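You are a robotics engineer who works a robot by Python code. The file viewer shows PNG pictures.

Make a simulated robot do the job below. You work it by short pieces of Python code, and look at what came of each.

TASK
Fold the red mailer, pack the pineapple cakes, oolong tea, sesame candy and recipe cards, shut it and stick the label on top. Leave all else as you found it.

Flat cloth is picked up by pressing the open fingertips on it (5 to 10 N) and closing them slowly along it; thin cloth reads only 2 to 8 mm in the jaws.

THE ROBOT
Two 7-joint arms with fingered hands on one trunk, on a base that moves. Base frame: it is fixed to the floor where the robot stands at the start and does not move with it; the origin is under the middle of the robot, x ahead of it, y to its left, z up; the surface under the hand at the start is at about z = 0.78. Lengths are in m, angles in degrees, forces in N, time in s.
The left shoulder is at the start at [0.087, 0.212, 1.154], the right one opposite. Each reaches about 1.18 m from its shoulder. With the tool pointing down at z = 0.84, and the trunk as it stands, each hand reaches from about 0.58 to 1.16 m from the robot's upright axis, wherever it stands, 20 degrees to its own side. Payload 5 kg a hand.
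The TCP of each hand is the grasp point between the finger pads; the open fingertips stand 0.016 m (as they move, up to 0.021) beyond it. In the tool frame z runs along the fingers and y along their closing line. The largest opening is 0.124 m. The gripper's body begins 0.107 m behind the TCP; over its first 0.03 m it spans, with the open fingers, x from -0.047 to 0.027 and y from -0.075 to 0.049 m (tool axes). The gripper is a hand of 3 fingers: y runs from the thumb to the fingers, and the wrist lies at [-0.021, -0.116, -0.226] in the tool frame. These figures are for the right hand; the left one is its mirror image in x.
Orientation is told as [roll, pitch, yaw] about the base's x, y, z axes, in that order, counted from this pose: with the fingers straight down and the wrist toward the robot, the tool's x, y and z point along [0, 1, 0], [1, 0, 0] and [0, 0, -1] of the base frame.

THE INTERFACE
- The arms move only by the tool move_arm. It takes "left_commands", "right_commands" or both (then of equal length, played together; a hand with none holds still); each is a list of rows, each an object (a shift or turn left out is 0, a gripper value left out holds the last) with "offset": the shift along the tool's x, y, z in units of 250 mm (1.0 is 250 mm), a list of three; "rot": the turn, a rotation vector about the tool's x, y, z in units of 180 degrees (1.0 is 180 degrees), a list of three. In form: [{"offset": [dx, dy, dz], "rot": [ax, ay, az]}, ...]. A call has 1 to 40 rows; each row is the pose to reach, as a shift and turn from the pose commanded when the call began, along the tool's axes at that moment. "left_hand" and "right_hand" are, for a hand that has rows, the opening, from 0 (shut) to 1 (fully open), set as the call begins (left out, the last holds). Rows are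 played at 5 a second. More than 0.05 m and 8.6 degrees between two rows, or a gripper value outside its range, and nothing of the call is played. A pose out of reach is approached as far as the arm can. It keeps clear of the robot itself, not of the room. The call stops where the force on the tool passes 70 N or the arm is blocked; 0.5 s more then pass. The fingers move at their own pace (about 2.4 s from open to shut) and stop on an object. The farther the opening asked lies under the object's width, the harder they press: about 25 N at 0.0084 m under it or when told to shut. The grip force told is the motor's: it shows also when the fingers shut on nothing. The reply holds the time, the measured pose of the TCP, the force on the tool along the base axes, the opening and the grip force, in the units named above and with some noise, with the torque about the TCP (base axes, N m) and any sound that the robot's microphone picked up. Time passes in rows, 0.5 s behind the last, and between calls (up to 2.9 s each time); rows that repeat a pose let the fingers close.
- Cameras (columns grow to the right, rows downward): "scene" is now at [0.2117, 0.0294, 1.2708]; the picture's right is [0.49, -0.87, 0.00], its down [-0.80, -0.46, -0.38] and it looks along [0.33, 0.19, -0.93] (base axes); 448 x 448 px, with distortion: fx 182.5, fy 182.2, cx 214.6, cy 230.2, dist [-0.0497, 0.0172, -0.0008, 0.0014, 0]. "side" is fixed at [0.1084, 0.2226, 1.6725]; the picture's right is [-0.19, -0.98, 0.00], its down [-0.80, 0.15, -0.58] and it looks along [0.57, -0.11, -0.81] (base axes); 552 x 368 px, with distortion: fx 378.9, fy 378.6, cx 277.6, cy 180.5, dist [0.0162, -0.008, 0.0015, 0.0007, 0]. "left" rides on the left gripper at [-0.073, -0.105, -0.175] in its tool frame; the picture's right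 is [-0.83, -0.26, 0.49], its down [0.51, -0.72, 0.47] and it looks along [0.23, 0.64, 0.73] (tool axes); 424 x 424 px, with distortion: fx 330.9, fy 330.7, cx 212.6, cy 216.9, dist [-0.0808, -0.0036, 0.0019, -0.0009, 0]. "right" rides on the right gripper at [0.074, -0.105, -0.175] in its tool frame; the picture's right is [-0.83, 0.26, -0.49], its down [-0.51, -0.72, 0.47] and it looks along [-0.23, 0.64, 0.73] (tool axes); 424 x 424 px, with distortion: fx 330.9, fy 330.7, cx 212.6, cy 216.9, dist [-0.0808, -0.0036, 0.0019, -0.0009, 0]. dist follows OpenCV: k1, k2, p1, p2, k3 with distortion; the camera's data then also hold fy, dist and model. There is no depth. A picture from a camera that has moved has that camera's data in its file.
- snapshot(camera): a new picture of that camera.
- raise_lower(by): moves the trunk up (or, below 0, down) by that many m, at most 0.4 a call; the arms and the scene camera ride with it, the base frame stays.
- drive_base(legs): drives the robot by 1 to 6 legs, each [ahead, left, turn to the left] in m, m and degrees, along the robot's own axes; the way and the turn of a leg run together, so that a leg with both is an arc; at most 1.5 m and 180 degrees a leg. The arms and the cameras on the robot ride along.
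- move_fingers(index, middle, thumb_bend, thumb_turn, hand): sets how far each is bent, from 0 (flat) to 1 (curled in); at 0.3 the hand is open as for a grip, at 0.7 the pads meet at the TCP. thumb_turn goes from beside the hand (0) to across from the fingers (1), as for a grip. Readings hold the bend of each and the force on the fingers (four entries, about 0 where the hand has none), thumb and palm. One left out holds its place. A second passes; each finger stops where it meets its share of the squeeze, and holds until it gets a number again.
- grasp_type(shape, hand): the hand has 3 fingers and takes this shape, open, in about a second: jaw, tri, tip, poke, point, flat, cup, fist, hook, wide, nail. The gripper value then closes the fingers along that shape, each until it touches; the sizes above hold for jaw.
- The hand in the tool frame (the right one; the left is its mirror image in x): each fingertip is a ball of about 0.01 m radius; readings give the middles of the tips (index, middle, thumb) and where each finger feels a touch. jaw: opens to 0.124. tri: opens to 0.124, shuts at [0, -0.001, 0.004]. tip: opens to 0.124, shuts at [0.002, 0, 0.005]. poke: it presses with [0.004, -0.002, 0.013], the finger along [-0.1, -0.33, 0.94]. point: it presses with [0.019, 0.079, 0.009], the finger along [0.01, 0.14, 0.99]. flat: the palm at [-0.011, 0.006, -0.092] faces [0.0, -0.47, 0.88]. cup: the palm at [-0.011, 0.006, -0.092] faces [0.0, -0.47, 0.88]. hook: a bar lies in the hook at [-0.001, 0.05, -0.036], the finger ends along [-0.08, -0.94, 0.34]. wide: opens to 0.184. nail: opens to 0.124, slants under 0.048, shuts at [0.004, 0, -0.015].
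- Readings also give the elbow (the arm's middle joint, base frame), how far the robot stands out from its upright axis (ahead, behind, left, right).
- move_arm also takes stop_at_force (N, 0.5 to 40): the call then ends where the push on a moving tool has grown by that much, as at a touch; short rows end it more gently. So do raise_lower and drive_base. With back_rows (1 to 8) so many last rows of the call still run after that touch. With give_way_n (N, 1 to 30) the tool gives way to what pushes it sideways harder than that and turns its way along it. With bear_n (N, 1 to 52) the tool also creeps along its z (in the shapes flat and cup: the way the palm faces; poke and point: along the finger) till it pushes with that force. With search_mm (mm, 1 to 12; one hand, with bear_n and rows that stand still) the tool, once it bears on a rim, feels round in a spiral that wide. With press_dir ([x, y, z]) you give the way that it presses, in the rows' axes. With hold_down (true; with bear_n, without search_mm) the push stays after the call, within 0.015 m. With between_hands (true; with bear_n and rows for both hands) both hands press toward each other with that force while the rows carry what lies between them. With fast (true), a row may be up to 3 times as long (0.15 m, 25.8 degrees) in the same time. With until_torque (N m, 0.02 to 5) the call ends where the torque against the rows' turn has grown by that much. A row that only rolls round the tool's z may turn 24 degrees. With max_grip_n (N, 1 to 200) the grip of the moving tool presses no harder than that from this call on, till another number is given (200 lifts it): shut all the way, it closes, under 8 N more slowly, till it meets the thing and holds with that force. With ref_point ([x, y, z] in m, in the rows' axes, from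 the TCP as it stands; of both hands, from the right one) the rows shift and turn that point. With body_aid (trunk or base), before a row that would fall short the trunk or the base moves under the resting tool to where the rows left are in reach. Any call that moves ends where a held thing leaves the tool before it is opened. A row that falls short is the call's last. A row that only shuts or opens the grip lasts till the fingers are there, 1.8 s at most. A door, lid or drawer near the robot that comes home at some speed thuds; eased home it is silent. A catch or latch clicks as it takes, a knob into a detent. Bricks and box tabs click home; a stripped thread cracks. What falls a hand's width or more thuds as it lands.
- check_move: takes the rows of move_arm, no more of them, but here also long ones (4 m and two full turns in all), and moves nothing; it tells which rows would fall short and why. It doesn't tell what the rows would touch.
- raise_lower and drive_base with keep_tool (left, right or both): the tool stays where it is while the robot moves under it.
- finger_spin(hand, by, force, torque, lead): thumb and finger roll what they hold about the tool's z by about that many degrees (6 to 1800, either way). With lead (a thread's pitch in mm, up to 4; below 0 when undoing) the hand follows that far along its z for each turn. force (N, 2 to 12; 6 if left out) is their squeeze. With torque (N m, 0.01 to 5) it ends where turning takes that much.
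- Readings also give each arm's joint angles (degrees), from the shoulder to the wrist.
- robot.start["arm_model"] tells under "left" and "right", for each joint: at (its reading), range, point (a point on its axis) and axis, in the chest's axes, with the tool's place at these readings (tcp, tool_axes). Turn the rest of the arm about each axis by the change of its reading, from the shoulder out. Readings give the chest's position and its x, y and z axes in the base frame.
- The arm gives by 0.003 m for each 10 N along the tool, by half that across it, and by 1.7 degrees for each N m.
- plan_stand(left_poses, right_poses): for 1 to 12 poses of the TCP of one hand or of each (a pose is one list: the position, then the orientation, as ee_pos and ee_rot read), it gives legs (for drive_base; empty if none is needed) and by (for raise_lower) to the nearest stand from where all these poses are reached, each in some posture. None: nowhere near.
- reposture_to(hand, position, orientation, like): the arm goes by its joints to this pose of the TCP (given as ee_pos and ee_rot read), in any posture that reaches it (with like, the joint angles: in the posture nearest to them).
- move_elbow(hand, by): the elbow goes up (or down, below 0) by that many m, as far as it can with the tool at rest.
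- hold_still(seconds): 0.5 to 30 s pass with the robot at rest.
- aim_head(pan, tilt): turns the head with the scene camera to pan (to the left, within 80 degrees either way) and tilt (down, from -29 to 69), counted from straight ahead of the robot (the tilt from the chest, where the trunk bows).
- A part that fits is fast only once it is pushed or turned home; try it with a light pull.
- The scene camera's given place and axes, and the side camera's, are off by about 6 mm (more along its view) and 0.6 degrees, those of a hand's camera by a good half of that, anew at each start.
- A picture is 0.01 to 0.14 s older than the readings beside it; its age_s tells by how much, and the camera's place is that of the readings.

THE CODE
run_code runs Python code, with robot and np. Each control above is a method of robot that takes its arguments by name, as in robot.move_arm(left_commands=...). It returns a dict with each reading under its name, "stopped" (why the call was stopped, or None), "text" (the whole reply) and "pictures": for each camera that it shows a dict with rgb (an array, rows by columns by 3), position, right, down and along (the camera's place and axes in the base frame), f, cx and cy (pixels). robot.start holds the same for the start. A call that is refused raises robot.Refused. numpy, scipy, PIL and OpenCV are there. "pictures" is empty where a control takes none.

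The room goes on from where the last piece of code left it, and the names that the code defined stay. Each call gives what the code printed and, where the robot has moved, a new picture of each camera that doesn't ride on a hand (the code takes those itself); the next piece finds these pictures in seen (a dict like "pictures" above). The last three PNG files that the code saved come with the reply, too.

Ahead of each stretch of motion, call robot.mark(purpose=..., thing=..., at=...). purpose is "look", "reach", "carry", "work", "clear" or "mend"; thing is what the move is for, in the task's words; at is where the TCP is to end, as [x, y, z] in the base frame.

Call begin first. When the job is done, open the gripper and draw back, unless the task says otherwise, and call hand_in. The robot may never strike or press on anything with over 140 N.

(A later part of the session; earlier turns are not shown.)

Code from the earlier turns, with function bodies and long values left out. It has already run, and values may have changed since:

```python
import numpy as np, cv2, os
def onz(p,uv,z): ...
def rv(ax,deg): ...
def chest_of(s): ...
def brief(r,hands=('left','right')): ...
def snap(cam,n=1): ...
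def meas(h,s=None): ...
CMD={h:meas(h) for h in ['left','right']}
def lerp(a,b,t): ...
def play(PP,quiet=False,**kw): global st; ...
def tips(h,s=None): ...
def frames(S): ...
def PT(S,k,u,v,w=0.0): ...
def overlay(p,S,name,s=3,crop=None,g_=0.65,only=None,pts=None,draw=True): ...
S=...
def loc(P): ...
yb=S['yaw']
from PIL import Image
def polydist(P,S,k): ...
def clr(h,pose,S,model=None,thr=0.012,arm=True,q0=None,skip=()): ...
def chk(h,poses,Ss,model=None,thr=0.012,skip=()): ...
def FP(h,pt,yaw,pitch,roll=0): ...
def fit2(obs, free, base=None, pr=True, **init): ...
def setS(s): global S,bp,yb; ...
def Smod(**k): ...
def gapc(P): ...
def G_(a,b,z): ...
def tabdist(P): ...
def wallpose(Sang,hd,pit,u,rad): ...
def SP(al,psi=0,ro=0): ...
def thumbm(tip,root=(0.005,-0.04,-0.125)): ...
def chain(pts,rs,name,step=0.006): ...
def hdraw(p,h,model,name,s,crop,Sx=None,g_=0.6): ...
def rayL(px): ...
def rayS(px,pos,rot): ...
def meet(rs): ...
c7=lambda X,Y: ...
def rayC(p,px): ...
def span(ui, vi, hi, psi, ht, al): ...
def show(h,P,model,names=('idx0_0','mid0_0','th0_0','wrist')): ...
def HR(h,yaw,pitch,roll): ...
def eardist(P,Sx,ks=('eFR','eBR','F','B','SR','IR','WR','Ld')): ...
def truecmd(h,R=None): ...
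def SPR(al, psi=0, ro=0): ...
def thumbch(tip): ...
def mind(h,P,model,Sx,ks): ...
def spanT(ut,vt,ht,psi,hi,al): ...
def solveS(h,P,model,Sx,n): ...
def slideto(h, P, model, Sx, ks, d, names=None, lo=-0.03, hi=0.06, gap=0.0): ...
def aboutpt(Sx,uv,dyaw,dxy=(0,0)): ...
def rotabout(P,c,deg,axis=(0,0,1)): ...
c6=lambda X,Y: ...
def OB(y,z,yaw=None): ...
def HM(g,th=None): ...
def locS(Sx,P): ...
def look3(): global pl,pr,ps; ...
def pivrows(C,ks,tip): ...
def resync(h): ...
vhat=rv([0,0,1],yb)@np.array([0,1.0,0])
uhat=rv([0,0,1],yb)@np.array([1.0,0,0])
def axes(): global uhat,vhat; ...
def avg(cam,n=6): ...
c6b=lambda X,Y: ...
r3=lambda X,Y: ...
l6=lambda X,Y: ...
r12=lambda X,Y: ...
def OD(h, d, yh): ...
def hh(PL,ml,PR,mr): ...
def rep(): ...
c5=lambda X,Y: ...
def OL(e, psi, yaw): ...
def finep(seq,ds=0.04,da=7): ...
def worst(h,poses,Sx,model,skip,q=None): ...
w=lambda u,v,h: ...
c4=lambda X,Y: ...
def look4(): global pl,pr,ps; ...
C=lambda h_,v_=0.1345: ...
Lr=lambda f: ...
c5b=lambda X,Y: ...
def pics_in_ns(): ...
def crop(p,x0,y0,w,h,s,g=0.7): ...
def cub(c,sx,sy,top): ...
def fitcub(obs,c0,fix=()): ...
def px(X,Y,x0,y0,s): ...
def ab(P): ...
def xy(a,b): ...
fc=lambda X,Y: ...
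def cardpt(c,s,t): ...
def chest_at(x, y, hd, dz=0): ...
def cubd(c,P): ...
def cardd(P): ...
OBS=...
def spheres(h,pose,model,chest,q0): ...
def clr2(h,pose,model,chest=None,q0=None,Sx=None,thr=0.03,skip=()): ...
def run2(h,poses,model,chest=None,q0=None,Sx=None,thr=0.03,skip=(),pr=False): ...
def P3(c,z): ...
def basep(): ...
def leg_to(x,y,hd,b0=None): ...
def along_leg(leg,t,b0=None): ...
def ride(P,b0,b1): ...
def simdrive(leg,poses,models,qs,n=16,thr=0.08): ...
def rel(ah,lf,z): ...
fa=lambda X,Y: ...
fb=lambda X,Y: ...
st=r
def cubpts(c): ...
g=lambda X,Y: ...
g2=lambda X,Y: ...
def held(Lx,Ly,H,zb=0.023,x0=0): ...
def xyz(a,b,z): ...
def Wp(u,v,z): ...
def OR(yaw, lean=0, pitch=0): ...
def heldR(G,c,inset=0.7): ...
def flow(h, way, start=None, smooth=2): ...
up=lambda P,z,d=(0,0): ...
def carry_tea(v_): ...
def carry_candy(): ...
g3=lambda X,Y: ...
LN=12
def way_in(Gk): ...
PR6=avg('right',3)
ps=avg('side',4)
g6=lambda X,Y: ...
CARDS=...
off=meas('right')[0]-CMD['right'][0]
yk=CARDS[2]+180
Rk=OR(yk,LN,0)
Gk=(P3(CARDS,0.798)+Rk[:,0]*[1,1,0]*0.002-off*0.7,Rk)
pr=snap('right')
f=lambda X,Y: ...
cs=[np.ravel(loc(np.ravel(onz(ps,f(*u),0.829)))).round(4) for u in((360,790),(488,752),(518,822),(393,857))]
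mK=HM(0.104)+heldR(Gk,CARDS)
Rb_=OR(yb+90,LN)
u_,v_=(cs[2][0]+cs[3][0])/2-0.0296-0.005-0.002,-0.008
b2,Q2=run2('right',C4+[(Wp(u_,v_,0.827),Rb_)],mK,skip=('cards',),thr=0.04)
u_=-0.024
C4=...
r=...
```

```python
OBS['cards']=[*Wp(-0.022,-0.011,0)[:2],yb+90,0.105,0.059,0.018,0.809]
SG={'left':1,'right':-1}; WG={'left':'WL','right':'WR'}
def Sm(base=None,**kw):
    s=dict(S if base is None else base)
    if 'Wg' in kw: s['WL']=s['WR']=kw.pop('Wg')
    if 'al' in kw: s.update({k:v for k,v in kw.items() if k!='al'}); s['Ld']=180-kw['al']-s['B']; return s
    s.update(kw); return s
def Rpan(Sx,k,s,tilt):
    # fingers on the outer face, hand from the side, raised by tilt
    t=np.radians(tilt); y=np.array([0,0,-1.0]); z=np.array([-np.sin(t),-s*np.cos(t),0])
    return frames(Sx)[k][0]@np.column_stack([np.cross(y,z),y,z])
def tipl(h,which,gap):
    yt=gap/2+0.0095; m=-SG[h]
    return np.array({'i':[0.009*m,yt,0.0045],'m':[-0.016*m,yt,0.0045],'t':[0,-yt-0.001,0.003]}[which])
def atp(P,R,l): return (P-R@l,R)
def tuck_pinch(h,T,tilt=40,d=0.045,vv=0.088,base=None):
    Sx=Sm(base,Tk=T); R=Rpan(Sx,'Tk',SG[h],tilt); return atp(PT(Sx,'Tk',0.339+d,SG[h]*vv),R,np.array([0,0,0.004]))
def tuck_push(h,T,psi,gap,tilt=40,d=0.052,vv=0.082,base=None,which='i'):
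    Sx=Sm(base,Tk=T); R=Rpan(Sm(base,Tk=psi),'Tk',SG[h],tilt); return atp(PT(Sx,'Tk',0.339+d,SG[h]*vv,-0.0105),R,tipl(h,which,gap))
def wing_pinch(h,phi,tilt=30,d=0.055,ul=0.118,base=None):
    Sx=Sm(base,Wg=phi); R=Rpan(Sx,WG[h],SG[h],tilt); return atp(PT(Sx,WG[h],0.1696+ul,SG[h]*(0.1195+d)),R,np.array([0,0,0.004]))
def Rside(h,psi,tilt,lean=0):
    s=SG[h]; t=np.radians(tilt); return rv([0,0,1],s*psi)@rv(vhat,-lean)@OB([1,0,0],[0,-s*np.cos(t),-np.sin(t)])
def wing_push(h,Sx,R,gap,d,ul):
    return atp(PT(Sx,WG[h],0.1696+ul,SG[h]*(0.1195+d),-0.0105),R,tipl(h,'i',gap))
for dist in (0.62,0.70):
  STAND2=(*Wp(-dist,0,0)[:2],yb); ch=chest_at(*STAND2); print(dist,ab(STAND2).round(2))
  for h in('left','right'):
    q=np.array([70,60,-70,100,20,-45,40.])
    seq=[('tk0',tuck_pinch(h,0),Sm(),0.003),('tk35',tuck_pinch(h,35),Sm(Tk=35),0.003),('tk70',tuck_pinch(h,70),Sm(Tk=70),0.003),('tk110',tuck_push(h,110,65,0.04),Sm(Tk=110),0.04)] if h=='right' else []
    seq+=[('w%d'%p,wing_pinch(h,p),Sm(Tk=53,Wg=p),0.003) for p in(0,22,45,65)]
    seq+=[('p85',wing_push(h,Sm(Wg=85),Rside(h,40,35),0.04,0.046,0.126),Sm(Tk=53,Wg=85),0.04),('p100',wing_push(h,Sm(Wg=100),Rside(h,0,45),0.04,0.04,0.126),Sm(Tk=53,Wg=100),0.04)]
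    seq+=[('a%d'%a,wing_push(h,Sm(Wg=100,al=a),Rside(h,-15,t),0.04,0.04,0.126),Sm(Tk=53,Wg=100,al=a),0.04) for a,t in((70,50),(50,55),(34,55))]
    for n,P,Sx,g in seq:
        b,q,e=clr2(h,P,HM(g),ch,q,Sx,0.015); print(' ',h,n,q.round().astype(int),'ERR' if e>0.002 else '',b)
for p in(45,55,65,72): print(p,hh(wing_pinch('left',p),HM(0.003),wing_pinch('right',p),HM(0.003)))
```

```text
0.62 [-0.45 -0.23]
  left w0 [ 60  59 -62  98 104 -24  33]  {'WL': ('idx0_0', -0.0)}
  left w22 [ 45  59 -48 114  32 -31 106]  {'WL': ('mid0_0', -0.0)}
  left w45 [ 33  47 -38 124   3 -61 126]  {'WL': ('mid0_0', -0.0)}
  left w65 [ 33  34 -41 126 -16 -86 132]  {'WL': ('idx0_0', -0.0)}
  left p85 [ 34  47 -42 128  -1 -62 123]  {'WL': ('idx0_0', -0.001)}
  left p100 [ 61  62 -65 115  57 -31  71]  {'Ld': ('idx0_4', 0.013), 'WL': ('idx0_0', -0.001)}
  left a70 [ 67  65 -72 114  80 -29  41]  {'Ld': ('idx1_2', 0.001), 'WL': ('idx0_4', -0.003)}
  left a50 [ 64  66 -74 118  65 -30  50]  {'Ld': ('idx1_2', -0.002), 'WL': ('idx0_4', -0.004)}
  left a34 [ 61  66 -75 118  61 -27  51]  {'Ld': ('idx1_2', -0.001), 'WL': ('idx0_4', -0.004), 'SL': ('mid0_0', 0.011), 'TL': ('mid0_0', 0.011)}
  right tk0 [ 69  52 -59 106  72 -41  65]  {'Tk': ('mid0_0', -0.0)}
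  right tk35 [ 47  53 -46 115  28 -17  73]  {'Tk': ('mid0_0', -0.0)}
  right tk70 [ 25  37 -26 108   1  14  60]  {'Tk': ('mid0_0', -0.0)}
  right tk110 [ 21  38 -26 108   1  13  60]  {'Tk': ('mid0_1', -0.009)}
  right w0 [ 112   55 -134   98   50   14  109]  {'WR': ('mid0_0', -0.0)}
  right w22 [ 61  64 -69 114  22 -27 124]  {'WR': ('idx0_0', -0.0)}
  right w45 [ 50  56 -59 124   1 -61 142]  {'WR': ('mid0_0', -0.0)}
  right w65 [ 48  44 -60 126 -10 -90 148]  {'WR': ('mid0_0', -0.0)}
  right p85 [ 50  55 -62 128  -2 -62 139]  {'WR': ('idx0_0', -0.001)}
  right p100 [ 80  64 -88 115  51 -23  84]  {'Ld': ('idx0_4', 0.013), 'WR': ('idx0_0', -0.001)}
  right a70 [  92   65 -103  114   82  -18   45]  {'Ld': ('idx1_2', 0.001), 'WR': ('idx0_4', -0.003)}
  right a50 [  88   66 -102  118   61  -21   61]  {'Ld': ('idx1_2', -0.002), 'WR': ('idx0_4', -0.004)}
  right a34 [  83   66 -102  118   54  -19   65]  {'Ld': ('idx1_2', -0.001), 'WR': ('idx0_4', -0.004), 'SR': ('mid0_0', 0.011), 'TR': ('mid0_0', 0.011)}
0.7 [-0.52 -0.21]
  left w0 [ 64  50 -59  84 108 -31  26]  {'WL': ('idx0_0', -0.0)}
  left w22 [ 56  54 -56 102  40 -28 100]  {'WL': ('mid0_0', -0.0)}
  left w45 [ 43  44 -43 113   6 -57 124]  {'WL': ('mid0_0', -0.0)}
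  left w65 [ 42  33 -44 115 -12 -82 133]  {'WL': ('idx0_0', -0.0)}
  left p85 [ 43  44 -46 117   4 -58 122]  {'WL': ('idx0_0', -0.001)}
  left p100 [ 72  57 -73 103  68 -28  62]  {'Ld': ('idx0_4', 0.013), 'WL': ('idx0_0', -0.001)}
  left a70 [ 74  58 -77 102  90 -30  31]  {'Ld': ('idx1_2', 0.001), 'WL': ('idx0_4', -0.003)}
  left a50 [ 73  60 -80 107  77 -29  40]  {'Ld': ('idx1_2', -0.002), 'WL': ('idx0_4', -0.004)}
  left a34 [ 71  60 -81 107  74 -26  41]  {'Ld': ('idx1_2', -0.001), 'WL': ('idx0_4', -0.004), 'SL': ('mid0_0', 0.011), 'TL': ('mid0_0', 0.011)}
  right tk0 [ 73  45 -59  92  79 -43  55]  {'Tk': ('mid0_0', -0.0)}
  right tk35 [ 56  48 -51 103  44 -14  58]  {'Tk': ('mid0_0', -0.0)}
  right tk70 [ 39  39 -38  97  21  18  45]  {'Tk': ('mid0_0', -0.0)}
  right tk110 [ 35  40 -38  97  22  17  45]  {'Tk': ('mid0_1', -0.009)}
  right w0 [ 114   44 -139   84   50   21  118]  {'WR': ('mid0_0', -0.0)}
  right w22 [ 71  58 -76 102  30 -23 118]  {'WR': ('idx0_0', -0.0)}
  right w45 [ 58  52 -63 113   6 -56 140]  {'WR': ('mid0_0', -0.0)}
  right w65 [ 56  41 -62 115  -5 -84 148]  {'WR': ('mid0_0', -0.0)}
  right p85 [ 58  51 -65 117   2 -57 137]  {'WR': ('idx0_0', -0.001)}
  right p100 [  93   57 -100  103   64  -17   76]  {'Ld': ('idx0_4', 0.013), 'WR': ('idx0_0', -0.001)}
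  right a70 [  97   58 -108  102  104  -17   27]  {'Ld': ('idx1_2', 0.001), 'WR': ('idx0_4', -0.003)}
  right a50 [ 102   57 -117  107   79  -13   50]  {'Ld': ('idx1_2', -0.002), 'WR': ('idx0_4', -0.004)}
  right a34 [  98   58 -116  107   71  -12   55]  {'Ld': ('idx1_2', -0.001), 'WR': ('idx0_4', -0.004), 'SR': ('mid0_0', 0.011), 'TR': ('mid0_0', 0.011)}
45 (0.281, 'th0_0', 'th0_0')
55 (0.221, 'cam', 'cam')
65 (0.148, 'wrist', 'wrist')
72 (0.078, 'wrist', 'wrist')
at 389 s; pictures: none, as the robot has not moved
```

```python
def back(P,d): return (P[0]-P[1][:,2]*d,P[1])
def seq_tuck(h='right',tilt=40):
    A=[(tuck_pinch(h,T,tilt,0.058,0.085),Sm(Tk=T),0.003) for T in np.linspace(0,75,12)]
    A+=[(tuck_push(h,T,ps_,g,tilt,d,0.095,which='m'),Sm(Tk=T),g) for T,ps_,g,d in((80,73,0.012,0.046),(86,70,0.022,0.045),(92,66,0.032,0.044),(98,61,0.04,0.042),(104,55,0.04,0.040),(109,50,0.04,0.038))]
    return A
def seq_wing(h,tilt=35):
    A=[(wing_pinch(h,p,tilt,0.057),Sm(Tk=52,Wg=p),0.003) for p in np.linspace(0,65,11)]
    for p,ps_,t,g,d in((69,62,35,0.012,0.051),(74,57,35,0.022,0.05),(79,50,36,0.032,0.048),(84,43,37,0.04,0.046),(88,36,38,0.04,0.044),(92,29,39,0.04,0.043),(95,22,40,0.04,0.042),(97,15,41,0.04,0.041),(98,8,42,0.04,0.04)):
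        Sx=Sm(Tk=52,Wg=p); A.append((wing_push(h,Sx,Rside(h,ps_,t),g,d,0.126),Sx,g))
    for a in np.linspace(88,34,10):
        Sx=Sm(Tk=52,Wg=98,al=a); A.append((wing_push(h,Sx,Rside(h,3,45),0.04,0.04,0.126),Sx,0.04))
    return A
def simseq(h,A,ch,q,thr=0.012,pr=True):
    Q=[];best={}
    for i,(P,Sx,g) in enumerate(A):
        b,q,e=clr2(h,P,HM(g) if not isinstance(g,list) else g,ch,q,Sx,thr); Q.append(q)
        if e>0.002: best['ERR']=(i,round(e,3))
        for k,v in b.items():
            if k not in best or v[1]<best[k][1]: best[k]=(*v,i)
    Q=np.array(Q)
    if pr: print(h,'q0',Q[0].round().astype(int),'qe',Q[-1].round().astype(int),'maxstep',np.abs(np.diff(Q,axis=0)).max(0).round().astype(int),'j6',Q[::3,5].round().astype(int).tolist(),'j7max',np.abs(Q[:,6]).max().round(),best)
    return Q
for dist,dz in ((0.62,0),(0.66,0),(0.62,-0.12)):
  STAND2=(*Wp(-dist,0,0)[:2],yb); ch=chest_at(*STAND2,dz); print('stand',dist,dz)
  for seed in ([70,60,-80,100,20,-45,40.],[50,35,-35,100,60,-50,60.]):
    Q=simseq('right',seq_tuck(),ch,np.array(seed))
    a=seq_tuck()[-1][0]; w0=seq_wing('right')[0][0]
    T_=flow('right',[((a[0]+[0,0,0.05]-0.06*vhat,lerp(a,w0,0.3)[1]),0.03),(back(w0,0.06),0.03),(w0,0.02)],start=a)
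    Q=simseq('right',[(P,Sm(Tk=52),0.04) for P in T_],ch,Q[-1])
    Q=simseq('right',seq_wing('right'),ch,Q[-1])
    Q=simseq('left',seq_wing('left'),ch,np.array(seed))
```

```text
stand 0.62 0
right q0 [ 75  54 -65 106  74 -39  68] qe [ 26  46 -32 116  -1  -4  78] maxstep [ 7  4  6  3 11  8  4] j6 [-39, -25, -14, 3, 17, 6] j7max 82.0 {'Tk': ('mid0_0', -0.001, 12)}
right q0 [ 30  52 -35 117   5  -7  82] qe [ 117   53 -138   99   52   10  107] maxstep [27  7 31  5 14  8 11] j6 [-7, -8, 9, 13] j7max 112.0 {'Tk': ('idx0_2', -0.01, 0)}
right q0 [ 117   53 -138   99   52   10  107] qe [ 67  68 -89 122  11 -23 116] maxstep [18  8 23  5 14 15 11] j6 [10, -26, -55, -84, -84, -59, -33, -23, -24, -23] j7max 156.0 {'WR': ('idx0_0', -0.001, 11), 'Ld': ('idx1_1', 0.011, 25), 'SR': ('mid0_0', 0.008, 29), 'TR': ('mid0_0', 0.008, 29)}
left q0 [ 68  60 -70  99  98 -24  40] qe [ 51  66 -70 122  23 -25  99] maxstep [ 7  4  7  5 24  9 27] j6 [-24, -31, -57, -84, -82, -60, -37, -28, -28, -26] j7max 141.0 {'WL': ('idx0_0', -0.001, 11), 'Ld': ('idx1_1', 0.011, 25), 'SL': ('mid0_0', 0.008, 29), 'TL': ('mid0_0', 0.008, 29)}
right q0 [ 54  41 -34 106  66 -58  58] qe [ 24  43 -29 116  39  -5  36] maxstep [4 1 2 3 4 8 3] j6 [-58, -41, -20, 4, 19, 8] j7max 58.0 {'Tk': ('mid0_0', -0.001, 12)}
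right q0 [ 25  47 -27 117  43 -10  40] qe [ 51  55 -46  99  88 -35  41] maxstep [ 6  4  5  5 11  6  4] j6 [-10, -18, -31, -36] j7max 46.0 {'Tk': ('idx0_2', -0.01, 0)}
right q0 [ 51  55 -46  99  88 -35  41] qe [ 36  63 -53 122  32 -28  85] maxstep [ 6  4  5  5 17  8 18] j6 [-35, -38, -60, -83, -79, -61, -41, -34, -33, -30] j7max 126.0 {'WR': ('idx0_0', -0.001, 11), 'Ld': ('idx1_1', 0.011, 25), 'SR': ('mid0_0', 0.008, 29), 'TR': ('mid0_0', 0.008, 29)}
left q0 [ 42  47 -30  99  81 -45  39] qe [ 26  58 -40 122  39 -33  73] maxstep [ 5  4  4  5 13  7 14] j6 [-45, -45, -63, -81, -76, -62, -46, -40, -38, -35] j7max 114.0 {'WL': ('idx0_0', -0.001, 11), 'Ld': ('idx1_1', 0.011, 25), 'SL': ('mid0_0', 0.008, 29), 'TL': ('mid0_0', 0.008, 29)}
stand 0.66 0
right q0 [ 77  50 -66  99  78 -40  62] qe [ 32  45 -36 110   9  -3  70] maxstep [ 7  3  6  3 11  8  4] j6 [-40, -24, -12, 4, 18, 7] j7max 75.0 {'Tk': ('mid0_0', -0.001, 12)}
right q0 [ 36  50 -39 112  14  -5  75] qe [ 117   48 -140   92   49   14  114] maxstep [25  7 31  5 13  8 14] j6 [-5, -6, 13, 16] j7max 117.0 {'Tk': ('idx0_2', -0.01, 0)}
right q0 [ 117   48 -140   92   49   14  114] qe [ 72  65 -92 117  15 -21 114] maxstep [18  7 24  5 12 14 11] j6 [14, -24, -52, -81, -81, -56, -31, -20, -21, -21] j7max 156.0 {'WR': ('idx0_0', -0.001, 11), 'Ld': ('idx1_1', 0.011, 25), 'SR': ('mid0_0', 0.008, 29), 'TR': ('mid0_0', 0.008, 29)}
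left q0 [ 69  56 -69  92 102 -27  35] qe [ 57  64 -74 117  28 -24  96] maxstep [ 7  4  7  5 25  9 26] j6 [-27, -30, -55, -82, -80, -58, -35, -27, -26, -25] j7max 142.0 {'WL': ('idx0_0', -0.001, 11), 'Ld': ('idx1_1', 0.011, 25), 'SL': ('mid0_0', 0.008, 29), 'TL': ('mid0_0', 0.008, 29)}
right q0 [ 58  39 -35  99  67 -58  55] qe [ 30  43 -32 110  48  -4  29] maxstep [3 1 3 3 4 9 4] j6 [-58, -40, -20, 6, 22, 10] j7max 55.0 {'Tk': ('mid0_0', -0.001, 12)}
right q0 [ 31  46 -31 112  52  -9  33] qe [ 53  50 -43  92  89 -39  37] maxstep [4 3 3 5 9 6 3] j6 [-9, -20, -35, -40] j7max 38.0 {'Tk': ('idx0_2', -0.01, 0)}
right q0 [ 53  50 -43  92  89 -39  37] qe [ 41  60 -54 117  39 -29  79] maxstep [ 5  4  5  5 16  7 17] j6 [-39, -39, -59, -81, -77, -59, -41, -35, -33, -30] j7max 125.0 {'WR': ('idx0_0', -0.001, 11), 'Ld': ('idx1_1', 0.011, 25), 'SR': ('mid0_0', 0.008, 29), 'TR': ('mid0_0', 0.008, 29)}
left q0 [ 46  44 -31  92  82 -47  36] qe [ 32  56 -43 117  44 -33  69] maxstep [ 5  4  4  5 13  7 14] j6 [-47, -45, -61, -79, -74, -61, -45, -40, -38, -35] j7max 115.0 {'WL': ('idx0_0', -0.001, 11), 'Ld': ('idx1_1', 0.011, 25), 'SL': ('mid0_0', 0.008, 29), 'TL': ('mid0_0', 0.008, 29)}
stand 0.62 -0.12
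right q0 [ 92  56 -58 113  77 -50  74] qe [ 46  56 -34 129  -1 -16  91] maxstep [ 8  6  6  4 11  8  4] j6 [-50, -35, -24, -10, 3, -7] j7max 91.0 {'Tk': ('mid0_0', -0.001, 12)}
right q0 [ 50  62 -37 130   6 -17  93] qe [ 95  68 -79 110  95 -27  54] maxstep [12  6 11  4 21  5 15] j6 [-17, -15, -24, -28] j7max 95.0 {'Tk': ('idx0_2', -0.01, 0)}
right q0 [ 95  68 -79 110  95 -27  54] qe [ 86  76 -86 136  29 -30 106] maxstep [ 4  5  3  5 20 11 23] j6 [-27, -36, -63, -95, -95, -68, -42, -34, -33, -32] j7max 154.0 {'WR': ('idx0_0', -0.001, 11), 'Ld': ('idx1_1', 0.011, 25), 'SR': ('mid0_0', 0.008, 29), 'TR': ('mid0_0', 0.008, 29)}
left q0 [ 84  67 -64 110  91 -32  55] qe [ 75  75 -73 136  32 -32 101] maxstep [ 3  5  3  5 17 10 19] j6 [-32, -39, -66, -96, -95, -70, -45, -37, -36, -34] j7max 146.0 {'WL': ('idx0_0', -0.001, 11), 'Ld': ('idx1_1', 0.011, 25), 'SL': ('mid0_0', 0.008, 29), 'TL': ('mid0_0', 0.008, 29)}
right q0 [ 72  42 -28 113  68 -70  66] qe [ 36  43 -19 129  37 -21  44] maxstep [4 1 1 4 4 9 4] j6 [-70, -54, -35, -12, 3, -8] j7max 66.0 {'Tk': ('mid0_0', -0.001, 12)}
right q0 [ 38  47 -17 130  42 -25  48] qe [ 59  55 -29 110  81 -50  53] maxstep [4 4 2 4 8 5 3] j6 [-25, -33, -46, -50] j7max 53.0 {'Tk': ('idx0_2', -0.01, 0)}
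right q0 [ 59  55 -29 110  81 -50  53] qe [ 46  69 -40 136  42 -39  85] maxstep [ 3  4  3  5 11  8 13] j6 [-50, -53, -74, -99, -95, -75, -54, -48, -45, -41] j7max 125.0 {'WR': ('idx0_0', -0.001, 11), 'Ld': ('idx1_1', 0.011, 25), 'SR': ('mid0_0', 0.008, 29), 'TR': ('mid0_0', 0.008, 29)}
left q0 [ 55  51 -23 110  79 -54  52] qe [ 40  66 -33 136  44 -42  80] maxstep [ 3  4  4  5 10  8 11] j6 [-54, -57, -76, -99, -95, -76, -57, -51, -48, -44] j7max 121.0 {'WL': ('idx0_0', -0.001, 11), 'Ld': ('idx1_1', 0.011, 25), 'SL': ('mid0_0', 0.008, 29), 'TL': ('mid0_0', 0.008, 29)}
at 389 s; pictures: none, as the robot has not moved
```

```python
resync('right'); p0,R0_=CMD['right']; P0=(p0,R0_)
STAND2=(*Wp(-0.68,0,0)[:2],yb); LEG=leg_to(*STAND2); b0=basep()
Ptr=ride((Wp(-0.18,-0.24,1.0),OB([0.85,0.45,-0.1],[-0.1,0.35,-0.9])),STAND2,b0); print(Ptr[0],ab(Ptr[0]),LEG)
A5=flow('right',[(up(P0,0.001),2),((p0+[0,0,0.07]-0.008*uhat,R0_),0.024),((Wp(-0.03,-0.08,0.935),lerp(P0,Ptr,0.2)[1]),0.035),(Ptr,0.046)])
b,Q=run2('right',A5,HM(0.124),thr=0.03); print(len(A5),b,Q[-1].round())
simdrive(LEG,{'left':CMD['left'],'right':Ptr},{'left':HM(0.04),'right':HM(0.124)},{'left':np.array(st['left_joint angles']),'right':Q[-1]},thr=0.1)
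print([ab(along_leg(LEG,t)).round(2).tolist() for t in (0,.25,.5,.75,1)])
```

```text
[ 0.75708791 -0.46351237  1.        ] [ 0.21107239 -0.91049517] [-0.1289, 0.6767, -36.62]
19 {'tea': ('idx0_0', 0.006, 0), 'candy': ('mid0_0', 0.03, 0), 'cake': ('th0_0', 0.01, 0), 'cards': ('th0_1', 0.006, 0), 'Ld': ('mid0_3', 0.024, 11), 'WR': ('mid1_4', -0.008, 12)} [ 73.  79. -75. 126.  85. -45.  24.]
left {}
right {'struts': ('mid0_0', 0.094, 0)}
[[-0.34, -0.87], [-0.42, -0.72], [-0.48, -0.55], [-0.5, -0.38], [-0.5, -0.21]]
at 389 s; pictures: scene, side
```

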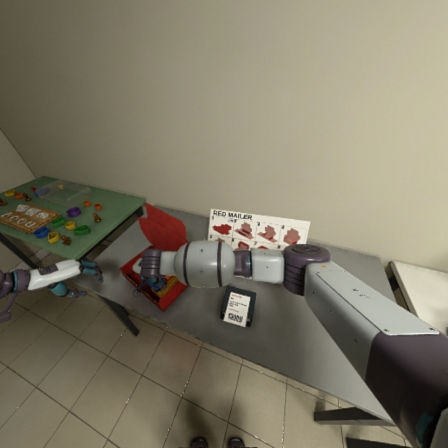

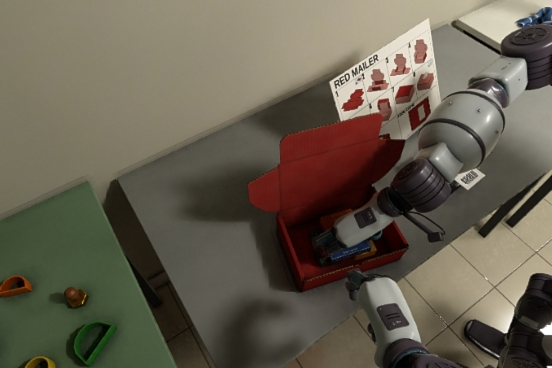

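```python
Ph=(Wp(-0.06,-0.19,1.0),OB([0.6,0.75,0.1],[-0.25,0.35,-0.9]))
A5=flow('right',[(up(P0,0.001),2),((p0+[0,0,0.07]-0.008*uhat,R0_),0.024),((Wp(-0.04,-0.06,0.94),lerp(P0,Ph,0.25)[1]),0.03),(Ph,0.035)])
b,Q=run2('right',A5,HM(0.124),thr=0.04); print(len(A5),b,Q[-1].round())
q=Q[-1]; ch0=chest_of(st)
for i in range(17):
    bb=along_leg(LEG,i/16); c=ride((np.array(ch0[0]),np.array(ch0[1]).T),b0,bb)
    d,q,e=clr2('right',Ph,HM(0.124),(c[0],c[1].T),q,thr=0.05)
    if i%4==0: print(i,q.round(),d,round(e,4),hh(ride(CMD['left'],b0,bb),HM(0.04),Ph,HM(0.124)))
```

```text
13 {'tea': ('idx0_0', 0.006, 0), 'candy': ('mid0_0', 0.03, 0), 'cake': ('th0_0', 0.01, 0), 'cards': ('th0_1', 0.006, 0), 'table': ('idx0_0', 0.034, 0), 'base': ('idx0_0', 0.031, 0), 'F': ('idx2_1', 0.031, 0), 'eFR': ('th0_0', 0.037, 0), 'WR': ('ball', 0.031, 0), 'TL': ('mid1_1', 0.039, 1), 'IL': ('idx0_3', 0.038, 0), 'TR': ('th0_0', 0.031, 3), 'IR': ('th0_0', 0.031, 0), 'SR': ('th0_0', 0.039, 3)} [ 62.  30. -73. 133.  21. -77.  83.]
0 [ 62.  30. -73. 133.  21. -77.  83.] {} 0.0 (0.196, 'idx1_5', 'idx0_0')
4 [ 64.  46. -71. 134.  35. -59.  70.] {} 0.0 (0.278, 'idx1_5', 'idx0_0')
8 [ 70.  58. -74. 129.  58. -43.  47.] {} 0.0 (0.36, 'idx1_5', 'idx0_0')
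12 [ 75.  63. -75. 118.  90. -39.  10.] {} 0.0 (0.44, 'idx1_5', 'idx0_0')
16 [ 75.  62. -71. 103. 112. -50. -20.] {} 0.0 (0.516, 'idx1_5', 'idx0_1')
at 389 s; pictures: none, as the robot has not moved
```

```python
robot.mark(purpose='clear',thing='recipe cards',at=Ph[0].round(3).tolist())
r=play({'right':A5},right_hand=1.0); assert not r['stopped']
robot.mark(purpose='reach',thing='red mailer: lid and flaps',at=tuck_pinch('right',0,40,0.058,0.085)[0].round(3).tolist())
r=robot.drive_base(legs=[LEG],keep_tool='right'); st=r; brief(r); print(r['robot x, y, heading'],STAND2)
look4()
```

```text
t 392.0 stopped: None
right pos [0.4669, -0.2007, 1.0002] rot [24.2, -5.6, 59.1] F [-0.6, 0.0, 0.2] T [-0.03, 0.02, -0.01] gap 0.1162 gf 0.1 ff [0.0, 0.0, 0.1, 0.1, 0.0, 0.0] 
   q [61.9, 29.6, -73.0, 132.9, 21.3, -76.7, 82.3] elbow [0.7795, -0.6898, 1.0589]
  >> right joints allow a turn about the tool's z of: [80.0, -70.0]
t 406.7 stopped: None
left pos [0.2798, 0.396, 0.9609] rot [0.1, -14.7, -33.8] F [0.1, 0.2, 0.3] T [0.02, -0.02, 0.02] gap 0.0431 gf 0.0 ff [0.0, 0.0, 0.0, 0.0, 0.0, 0.1] 
   q [38.9, 98.7, -57.4, 118.6, 140.8, -13.4, -68.8] elbow [-0.2099, 0.5953, 1.392]
right pos [0.4714, -0.2123, 0.9994] rot [24.3, -6.0, 57.5] F [-0.3, 0.0, 1.0] T [0.0, 0.0, 0.0] gap 0.1162 gf 0.1 ff [0.0, 0.0, 0.0, 0.1, 0.1, 0.0] 
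   q [73.4, 61.6, -69.6, 102.8, 111.2, -50.5, -19.6] elbow [0.1607, -0.6724, 1.2233]
[-0.1669, -0.0943, 6.4] (np.float64(-0.17186491199165344), np.float64(-0.09361811865726251), 7.382457365717397)
at 409 s; pictures: scene, side, a.png, c.png
```

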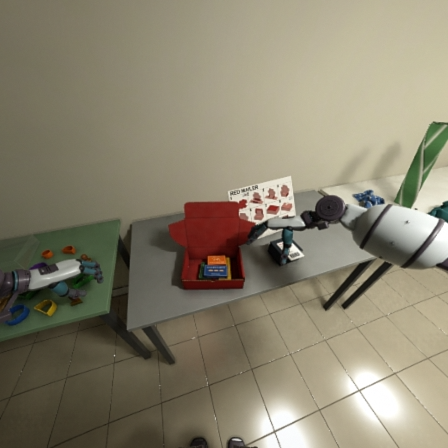

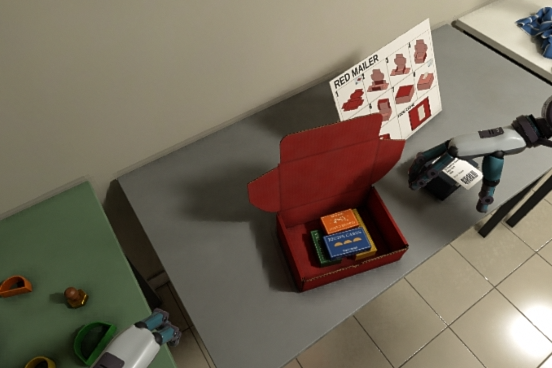

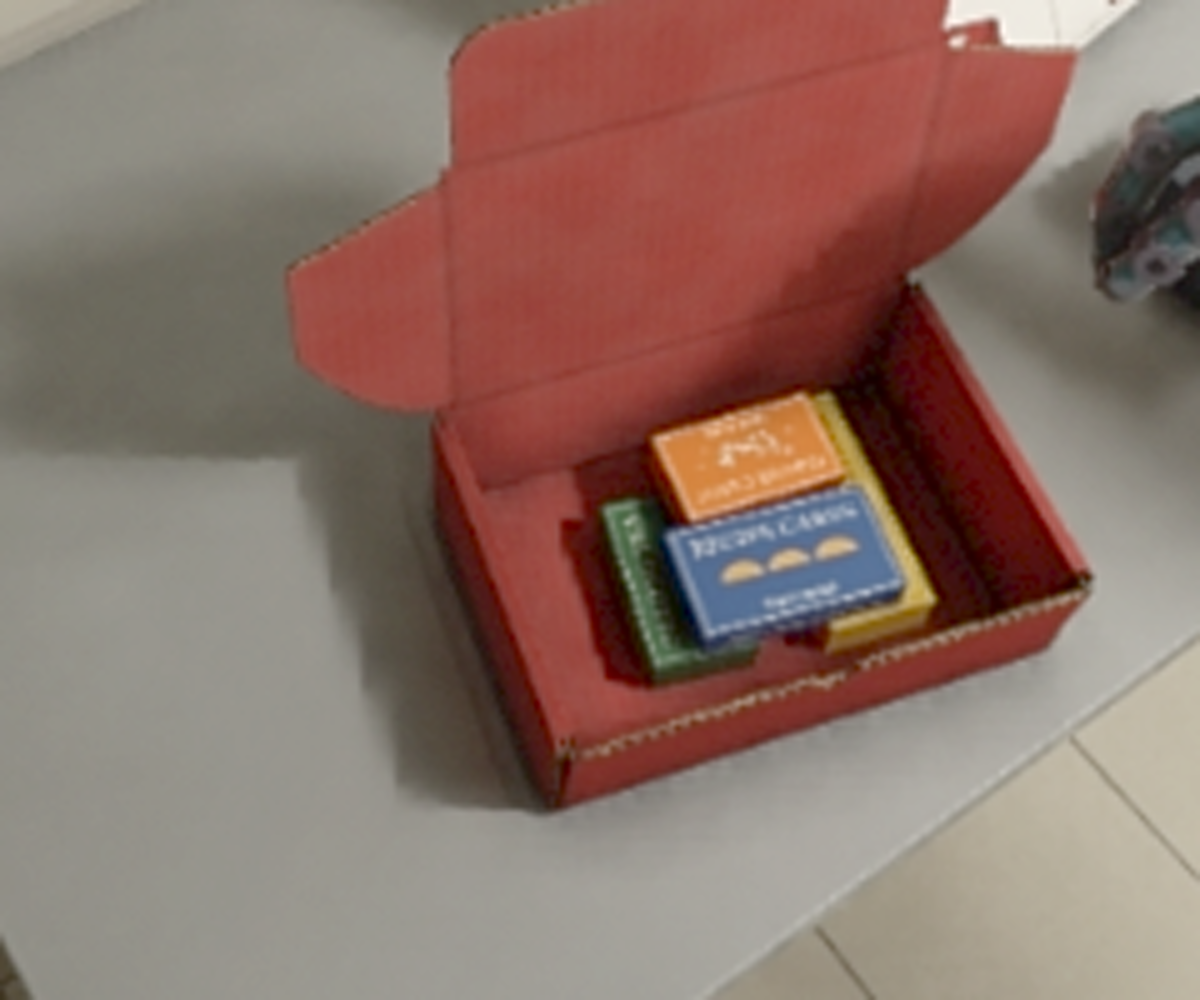

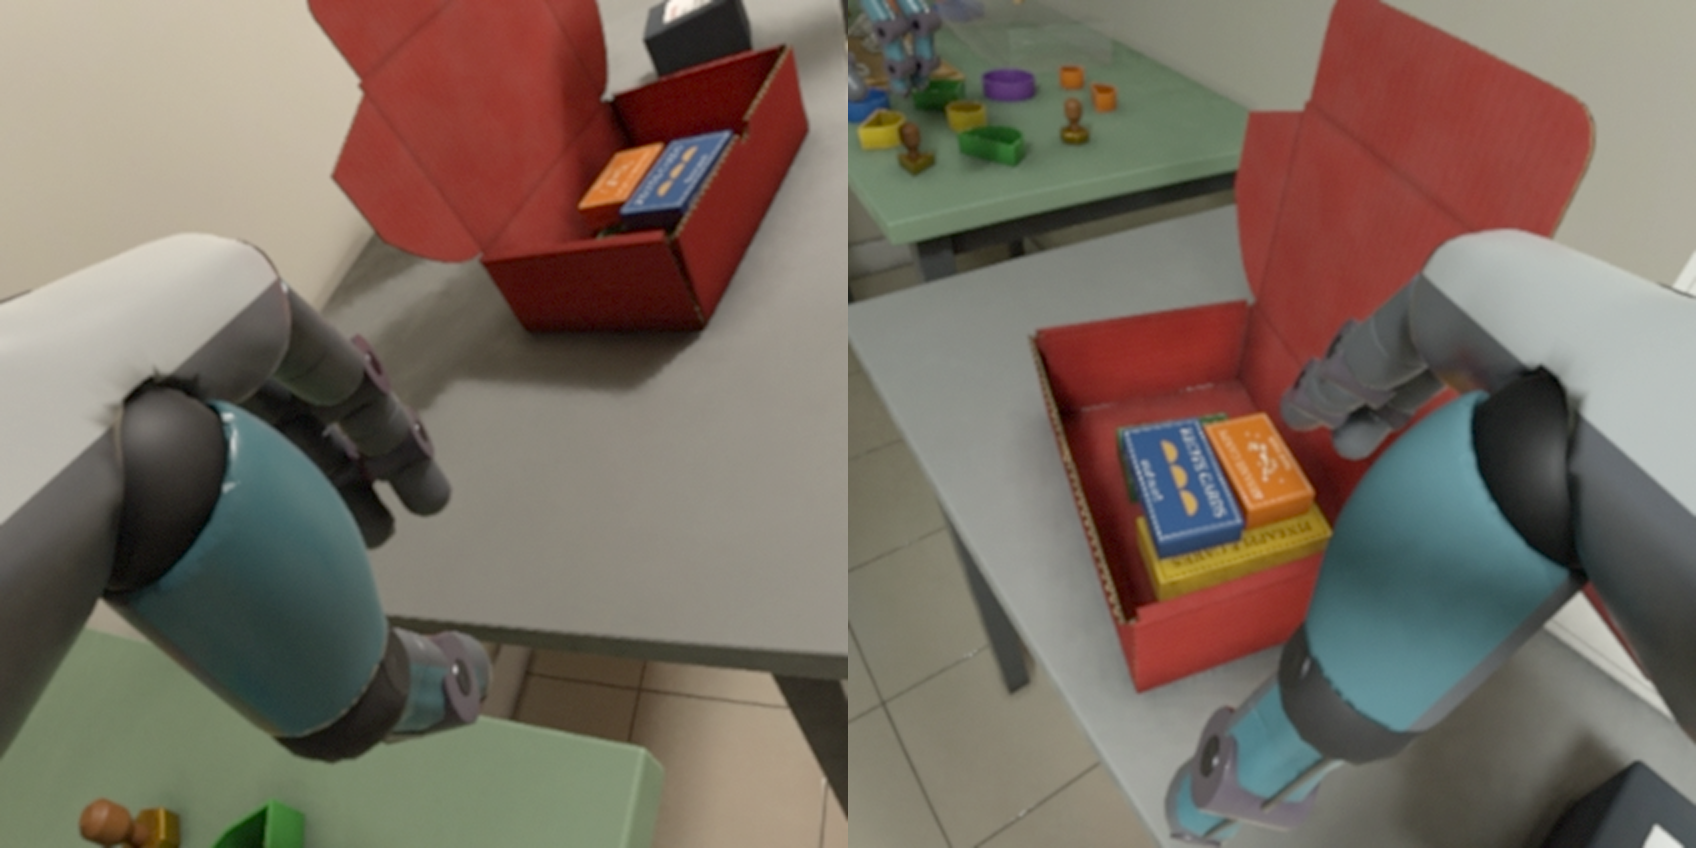

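```python
resync('right'); resync('left'); print(CMD['right'][0],CMD['left'][0])
PL7,PR7,PC7=avg('left',4),avg('right',4),avg('scene',6)
overlay(PL7,S,'a.png',5,(145,0,424,190),0.55)
overlay(PR7,S,'b.png',3.5,(70,0,400,360),0.55)
overlay(PC7,S,'c.png',9,(155,190,275,300),0.55)
```

```text
[ 0.47006938 -0.21208004  0.99995529] [0.27916375 0.39727312 0.96061297]
at 420 s; pictures: scene, side, a.png, b.png, c.png
```

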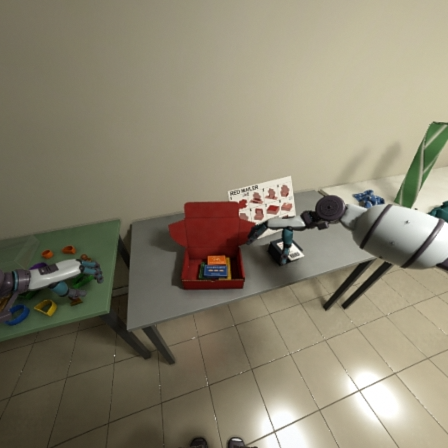

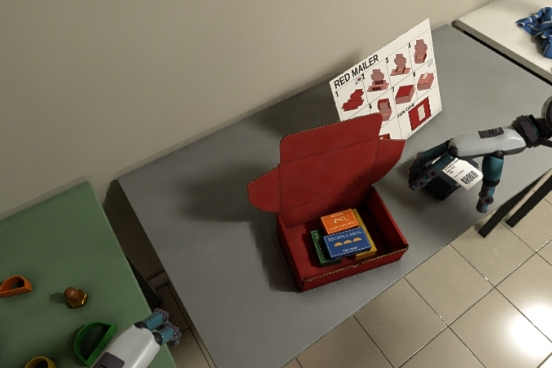

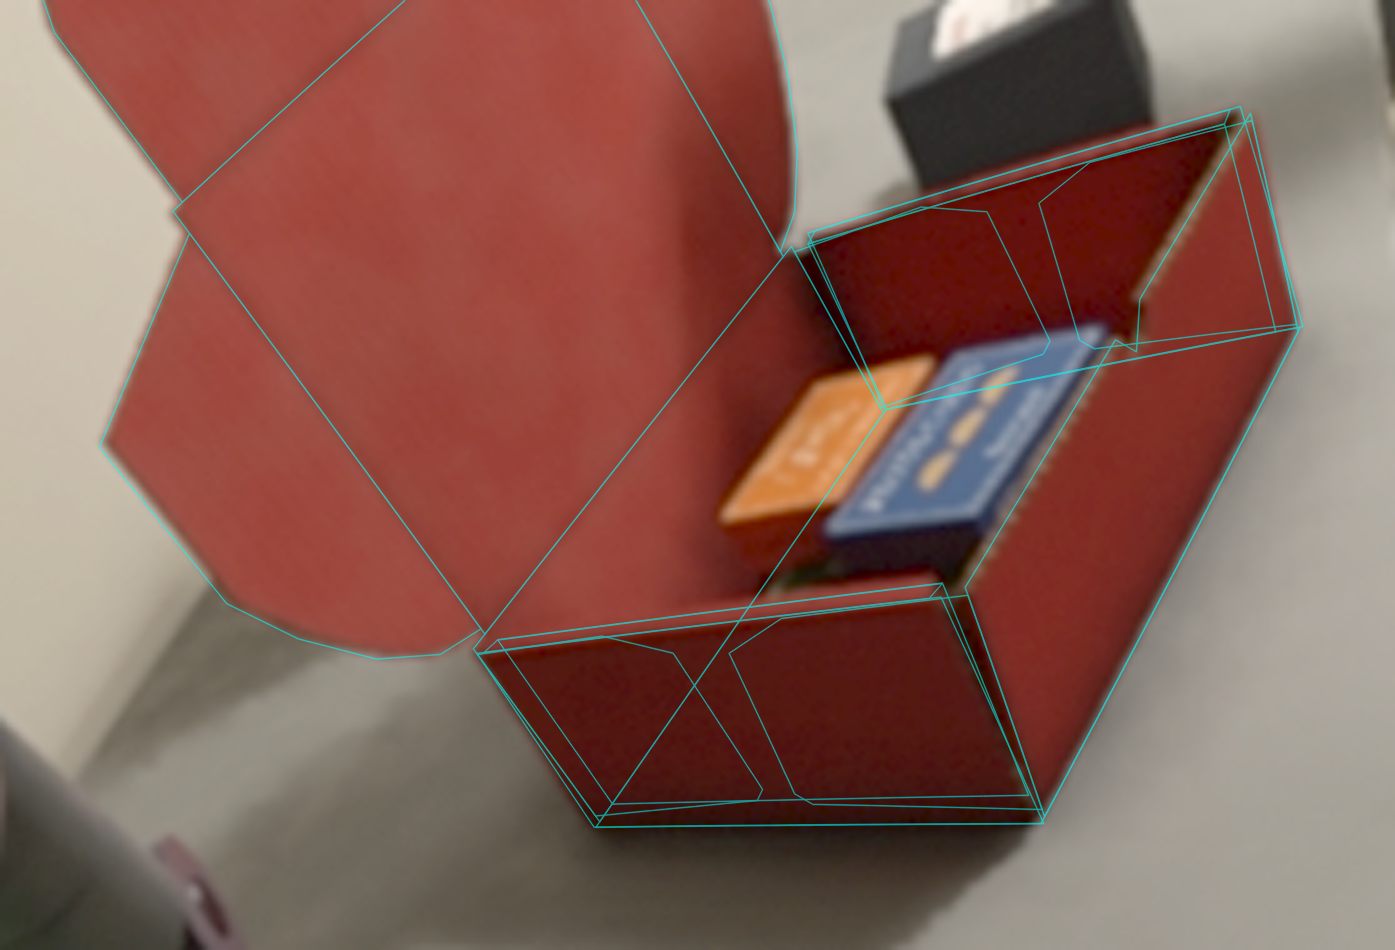

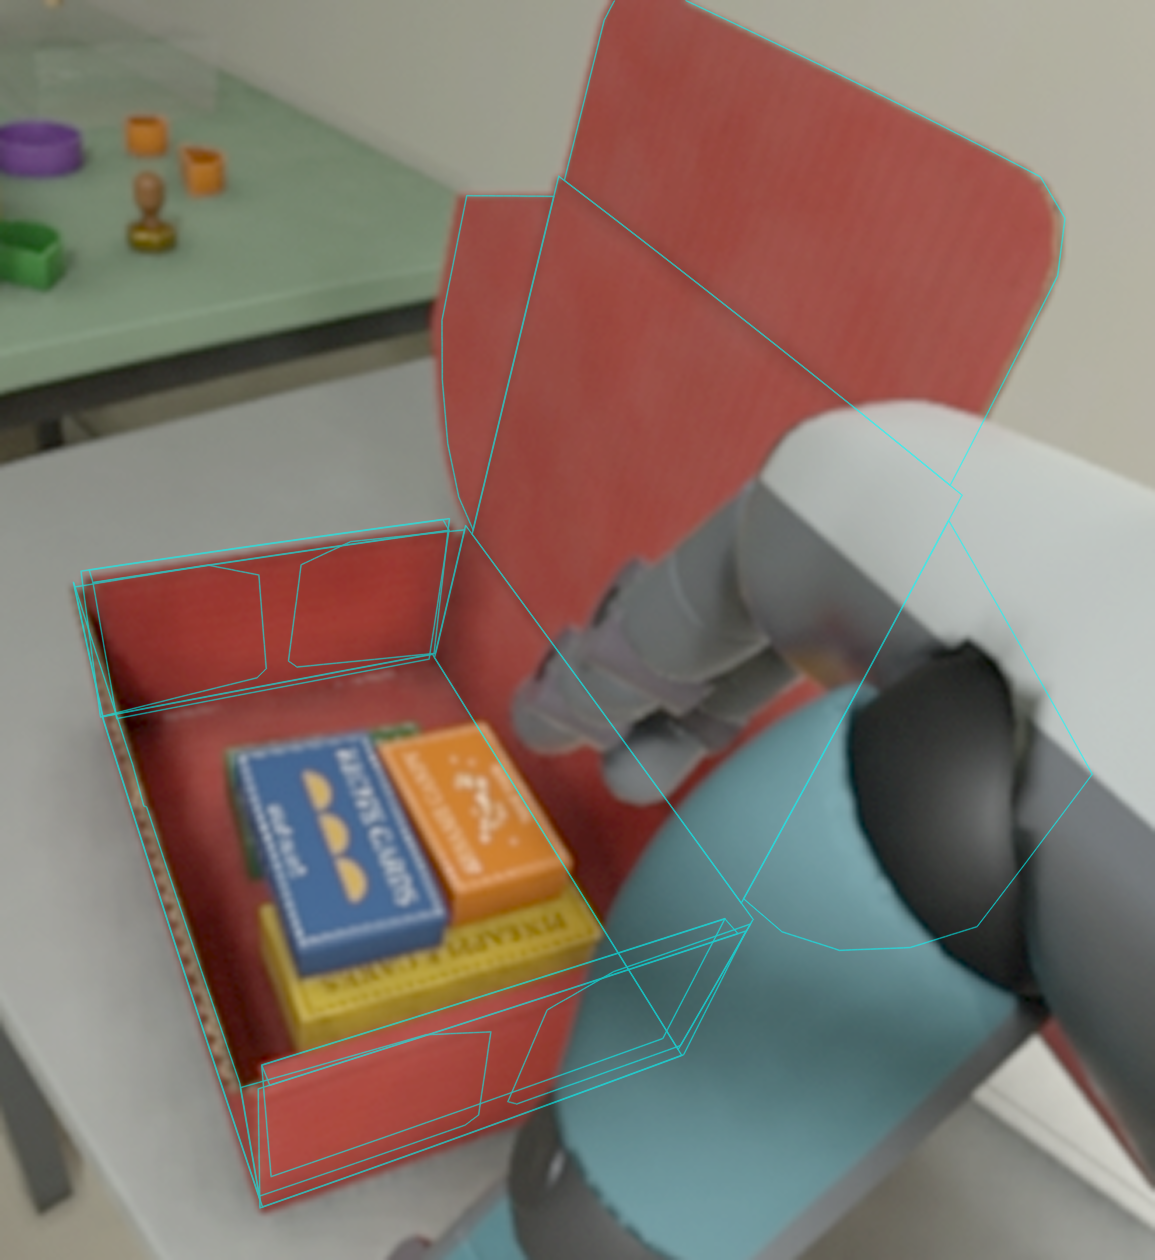

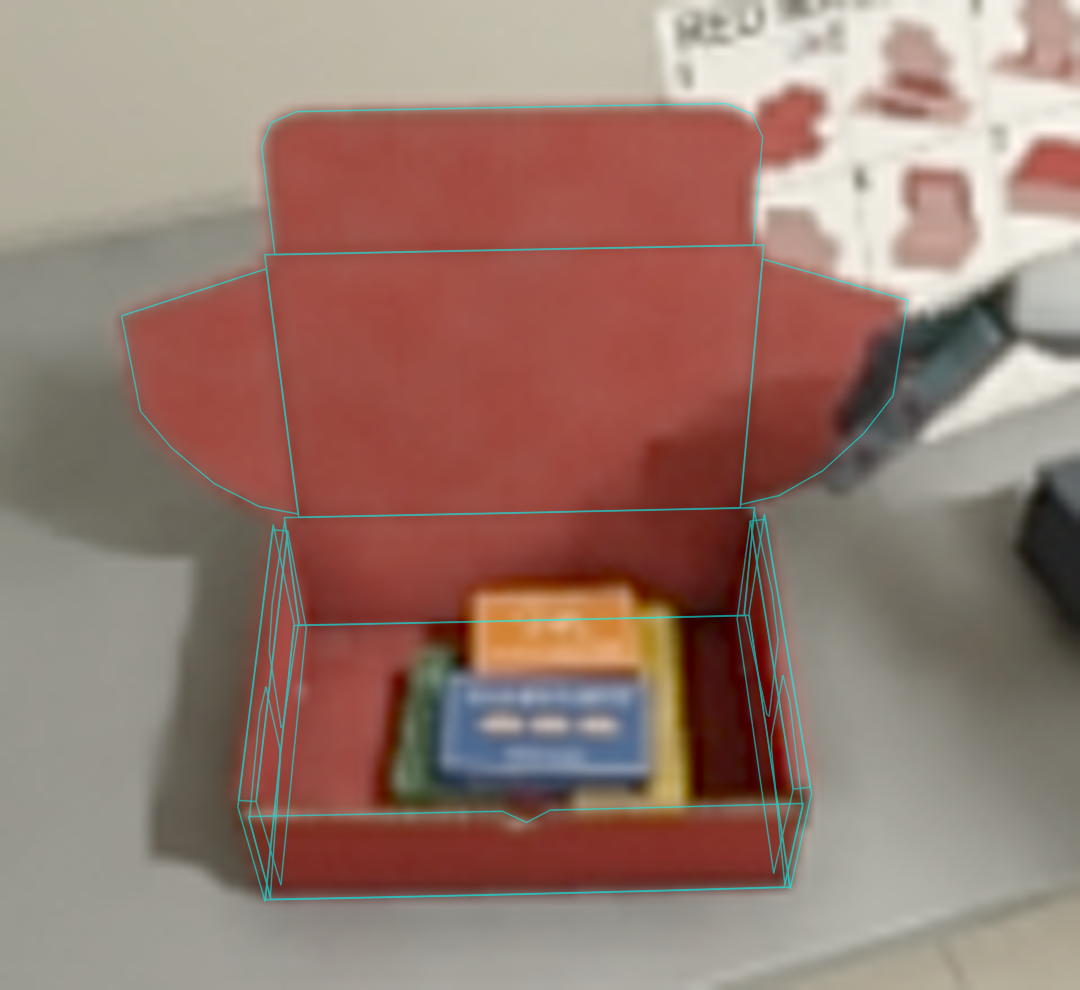

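```python
r=robot.move_elbow(hand='right',by=-0.13); st=r; brief(r,['right'])
r=robot.move_elbow(hand='left',by=-0.27); st=r; brief(r,['left'])
resync('right'); resync('left')
TP=lambda T:tuck_pinch('right',T,40,0.058,0.085)
t0=TP(0); wl0=wing_pinch('left',0,35,0.057)
AR=flow('right',[((Wp(0.04,-0.19,1.11),lerp(CMD['right'],t0,0.7)[1]),0.035),(back(t0,0.06),0.03),(back(t0,0.01),0.02),(t0,1)])
bR,QR=run2('right',AR,HM(0.05),thr=0.03); print(len(AR),bR,QR[-1].round())
Lwait=back(wl0,0.07)
AL=flow('left',[(Lwait,len(AR))]); bL,QL=run2('left',AL,HM(0.05),thr=0.03); print(len(AL),bL,QL[-1].round())
ch=chest_of(st)
Q=simseq('right',seq_tuck(),ch,QR[-1]); Q=simseq('left',seq_wing('left'),ch,QL[-1])
```

```text
t 423.8 stopped: None
right pos [0.4715, -0.2119, 0.9999] rot [24.3, -6.1, 57.5] F [0.0, 0.0, -0.4] T [-0.01, 0.01, -0.03] gap 0.1162 gf 0.1 ff [0.0, 0.1, 0.0, 0.0, 0.0, 0.0] 
   q [49.1, 50.8, -34.2, 102.8, 95.3, -68.3, -14.8] elbow [0.1317, -0.6337, 1.101]
t 429.1 stopped: None
left pos [0.2799, 0.3964, 0.9609] rot [0.1, -14.7, -33.8] F [-0.4, -0.2, 0.4] T [0.03, -0.01, 0.01] gap 0.0431 gf 0.0 ff [0.1, 0.0, 0.0, 0.1, 0.0, 0.0] 
   q [139.2, 104.1, -144.2, 118.8, 104.5, -30.0, -40.7] elbow [-0.2735, 0.5813, 1.2649]
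  >> left hand out of reach, approached as far as the arm can: row 1
14 {'Tk': ('th0_4', 0.022, 13)} [ 61.  38. -38.  96.  69. -57.  53.]
14 {} [ 107.   59. -118.   89.  162.  -18.   -8.]
right q0 [ 61  38 -38  96  69 -57  53] qe [ 34  43 -36 108  51  -3  28] maxstep [3 1 3 4 4 9 4] j6 [-57, -39, -19, 7, 23, 11] j7max 53.0 {'Tk': ('mid0_0', -0.001, 12)}
left q0 [ 102   55 -116   90  162  -11   -9] qe [  17  -21    0  125  162   84 -161] maxstep [ 92  56 145   6  10  11 131] j6 [-11, 20, 45, 70, 63, 68, 83, 98, 94, 88] j7max 167.0 {'WL': ('idx0_0', -0.001, 11), 'ERR': (29, np.float64(0.187)), 'Ld': ('idx1_1', 0.011, 25), 'SL': ('mid0_0', 0.008, 29), 'TL': ('mid0_0', 0.008, 29)}
at 430 s; pictures: scene, side
```

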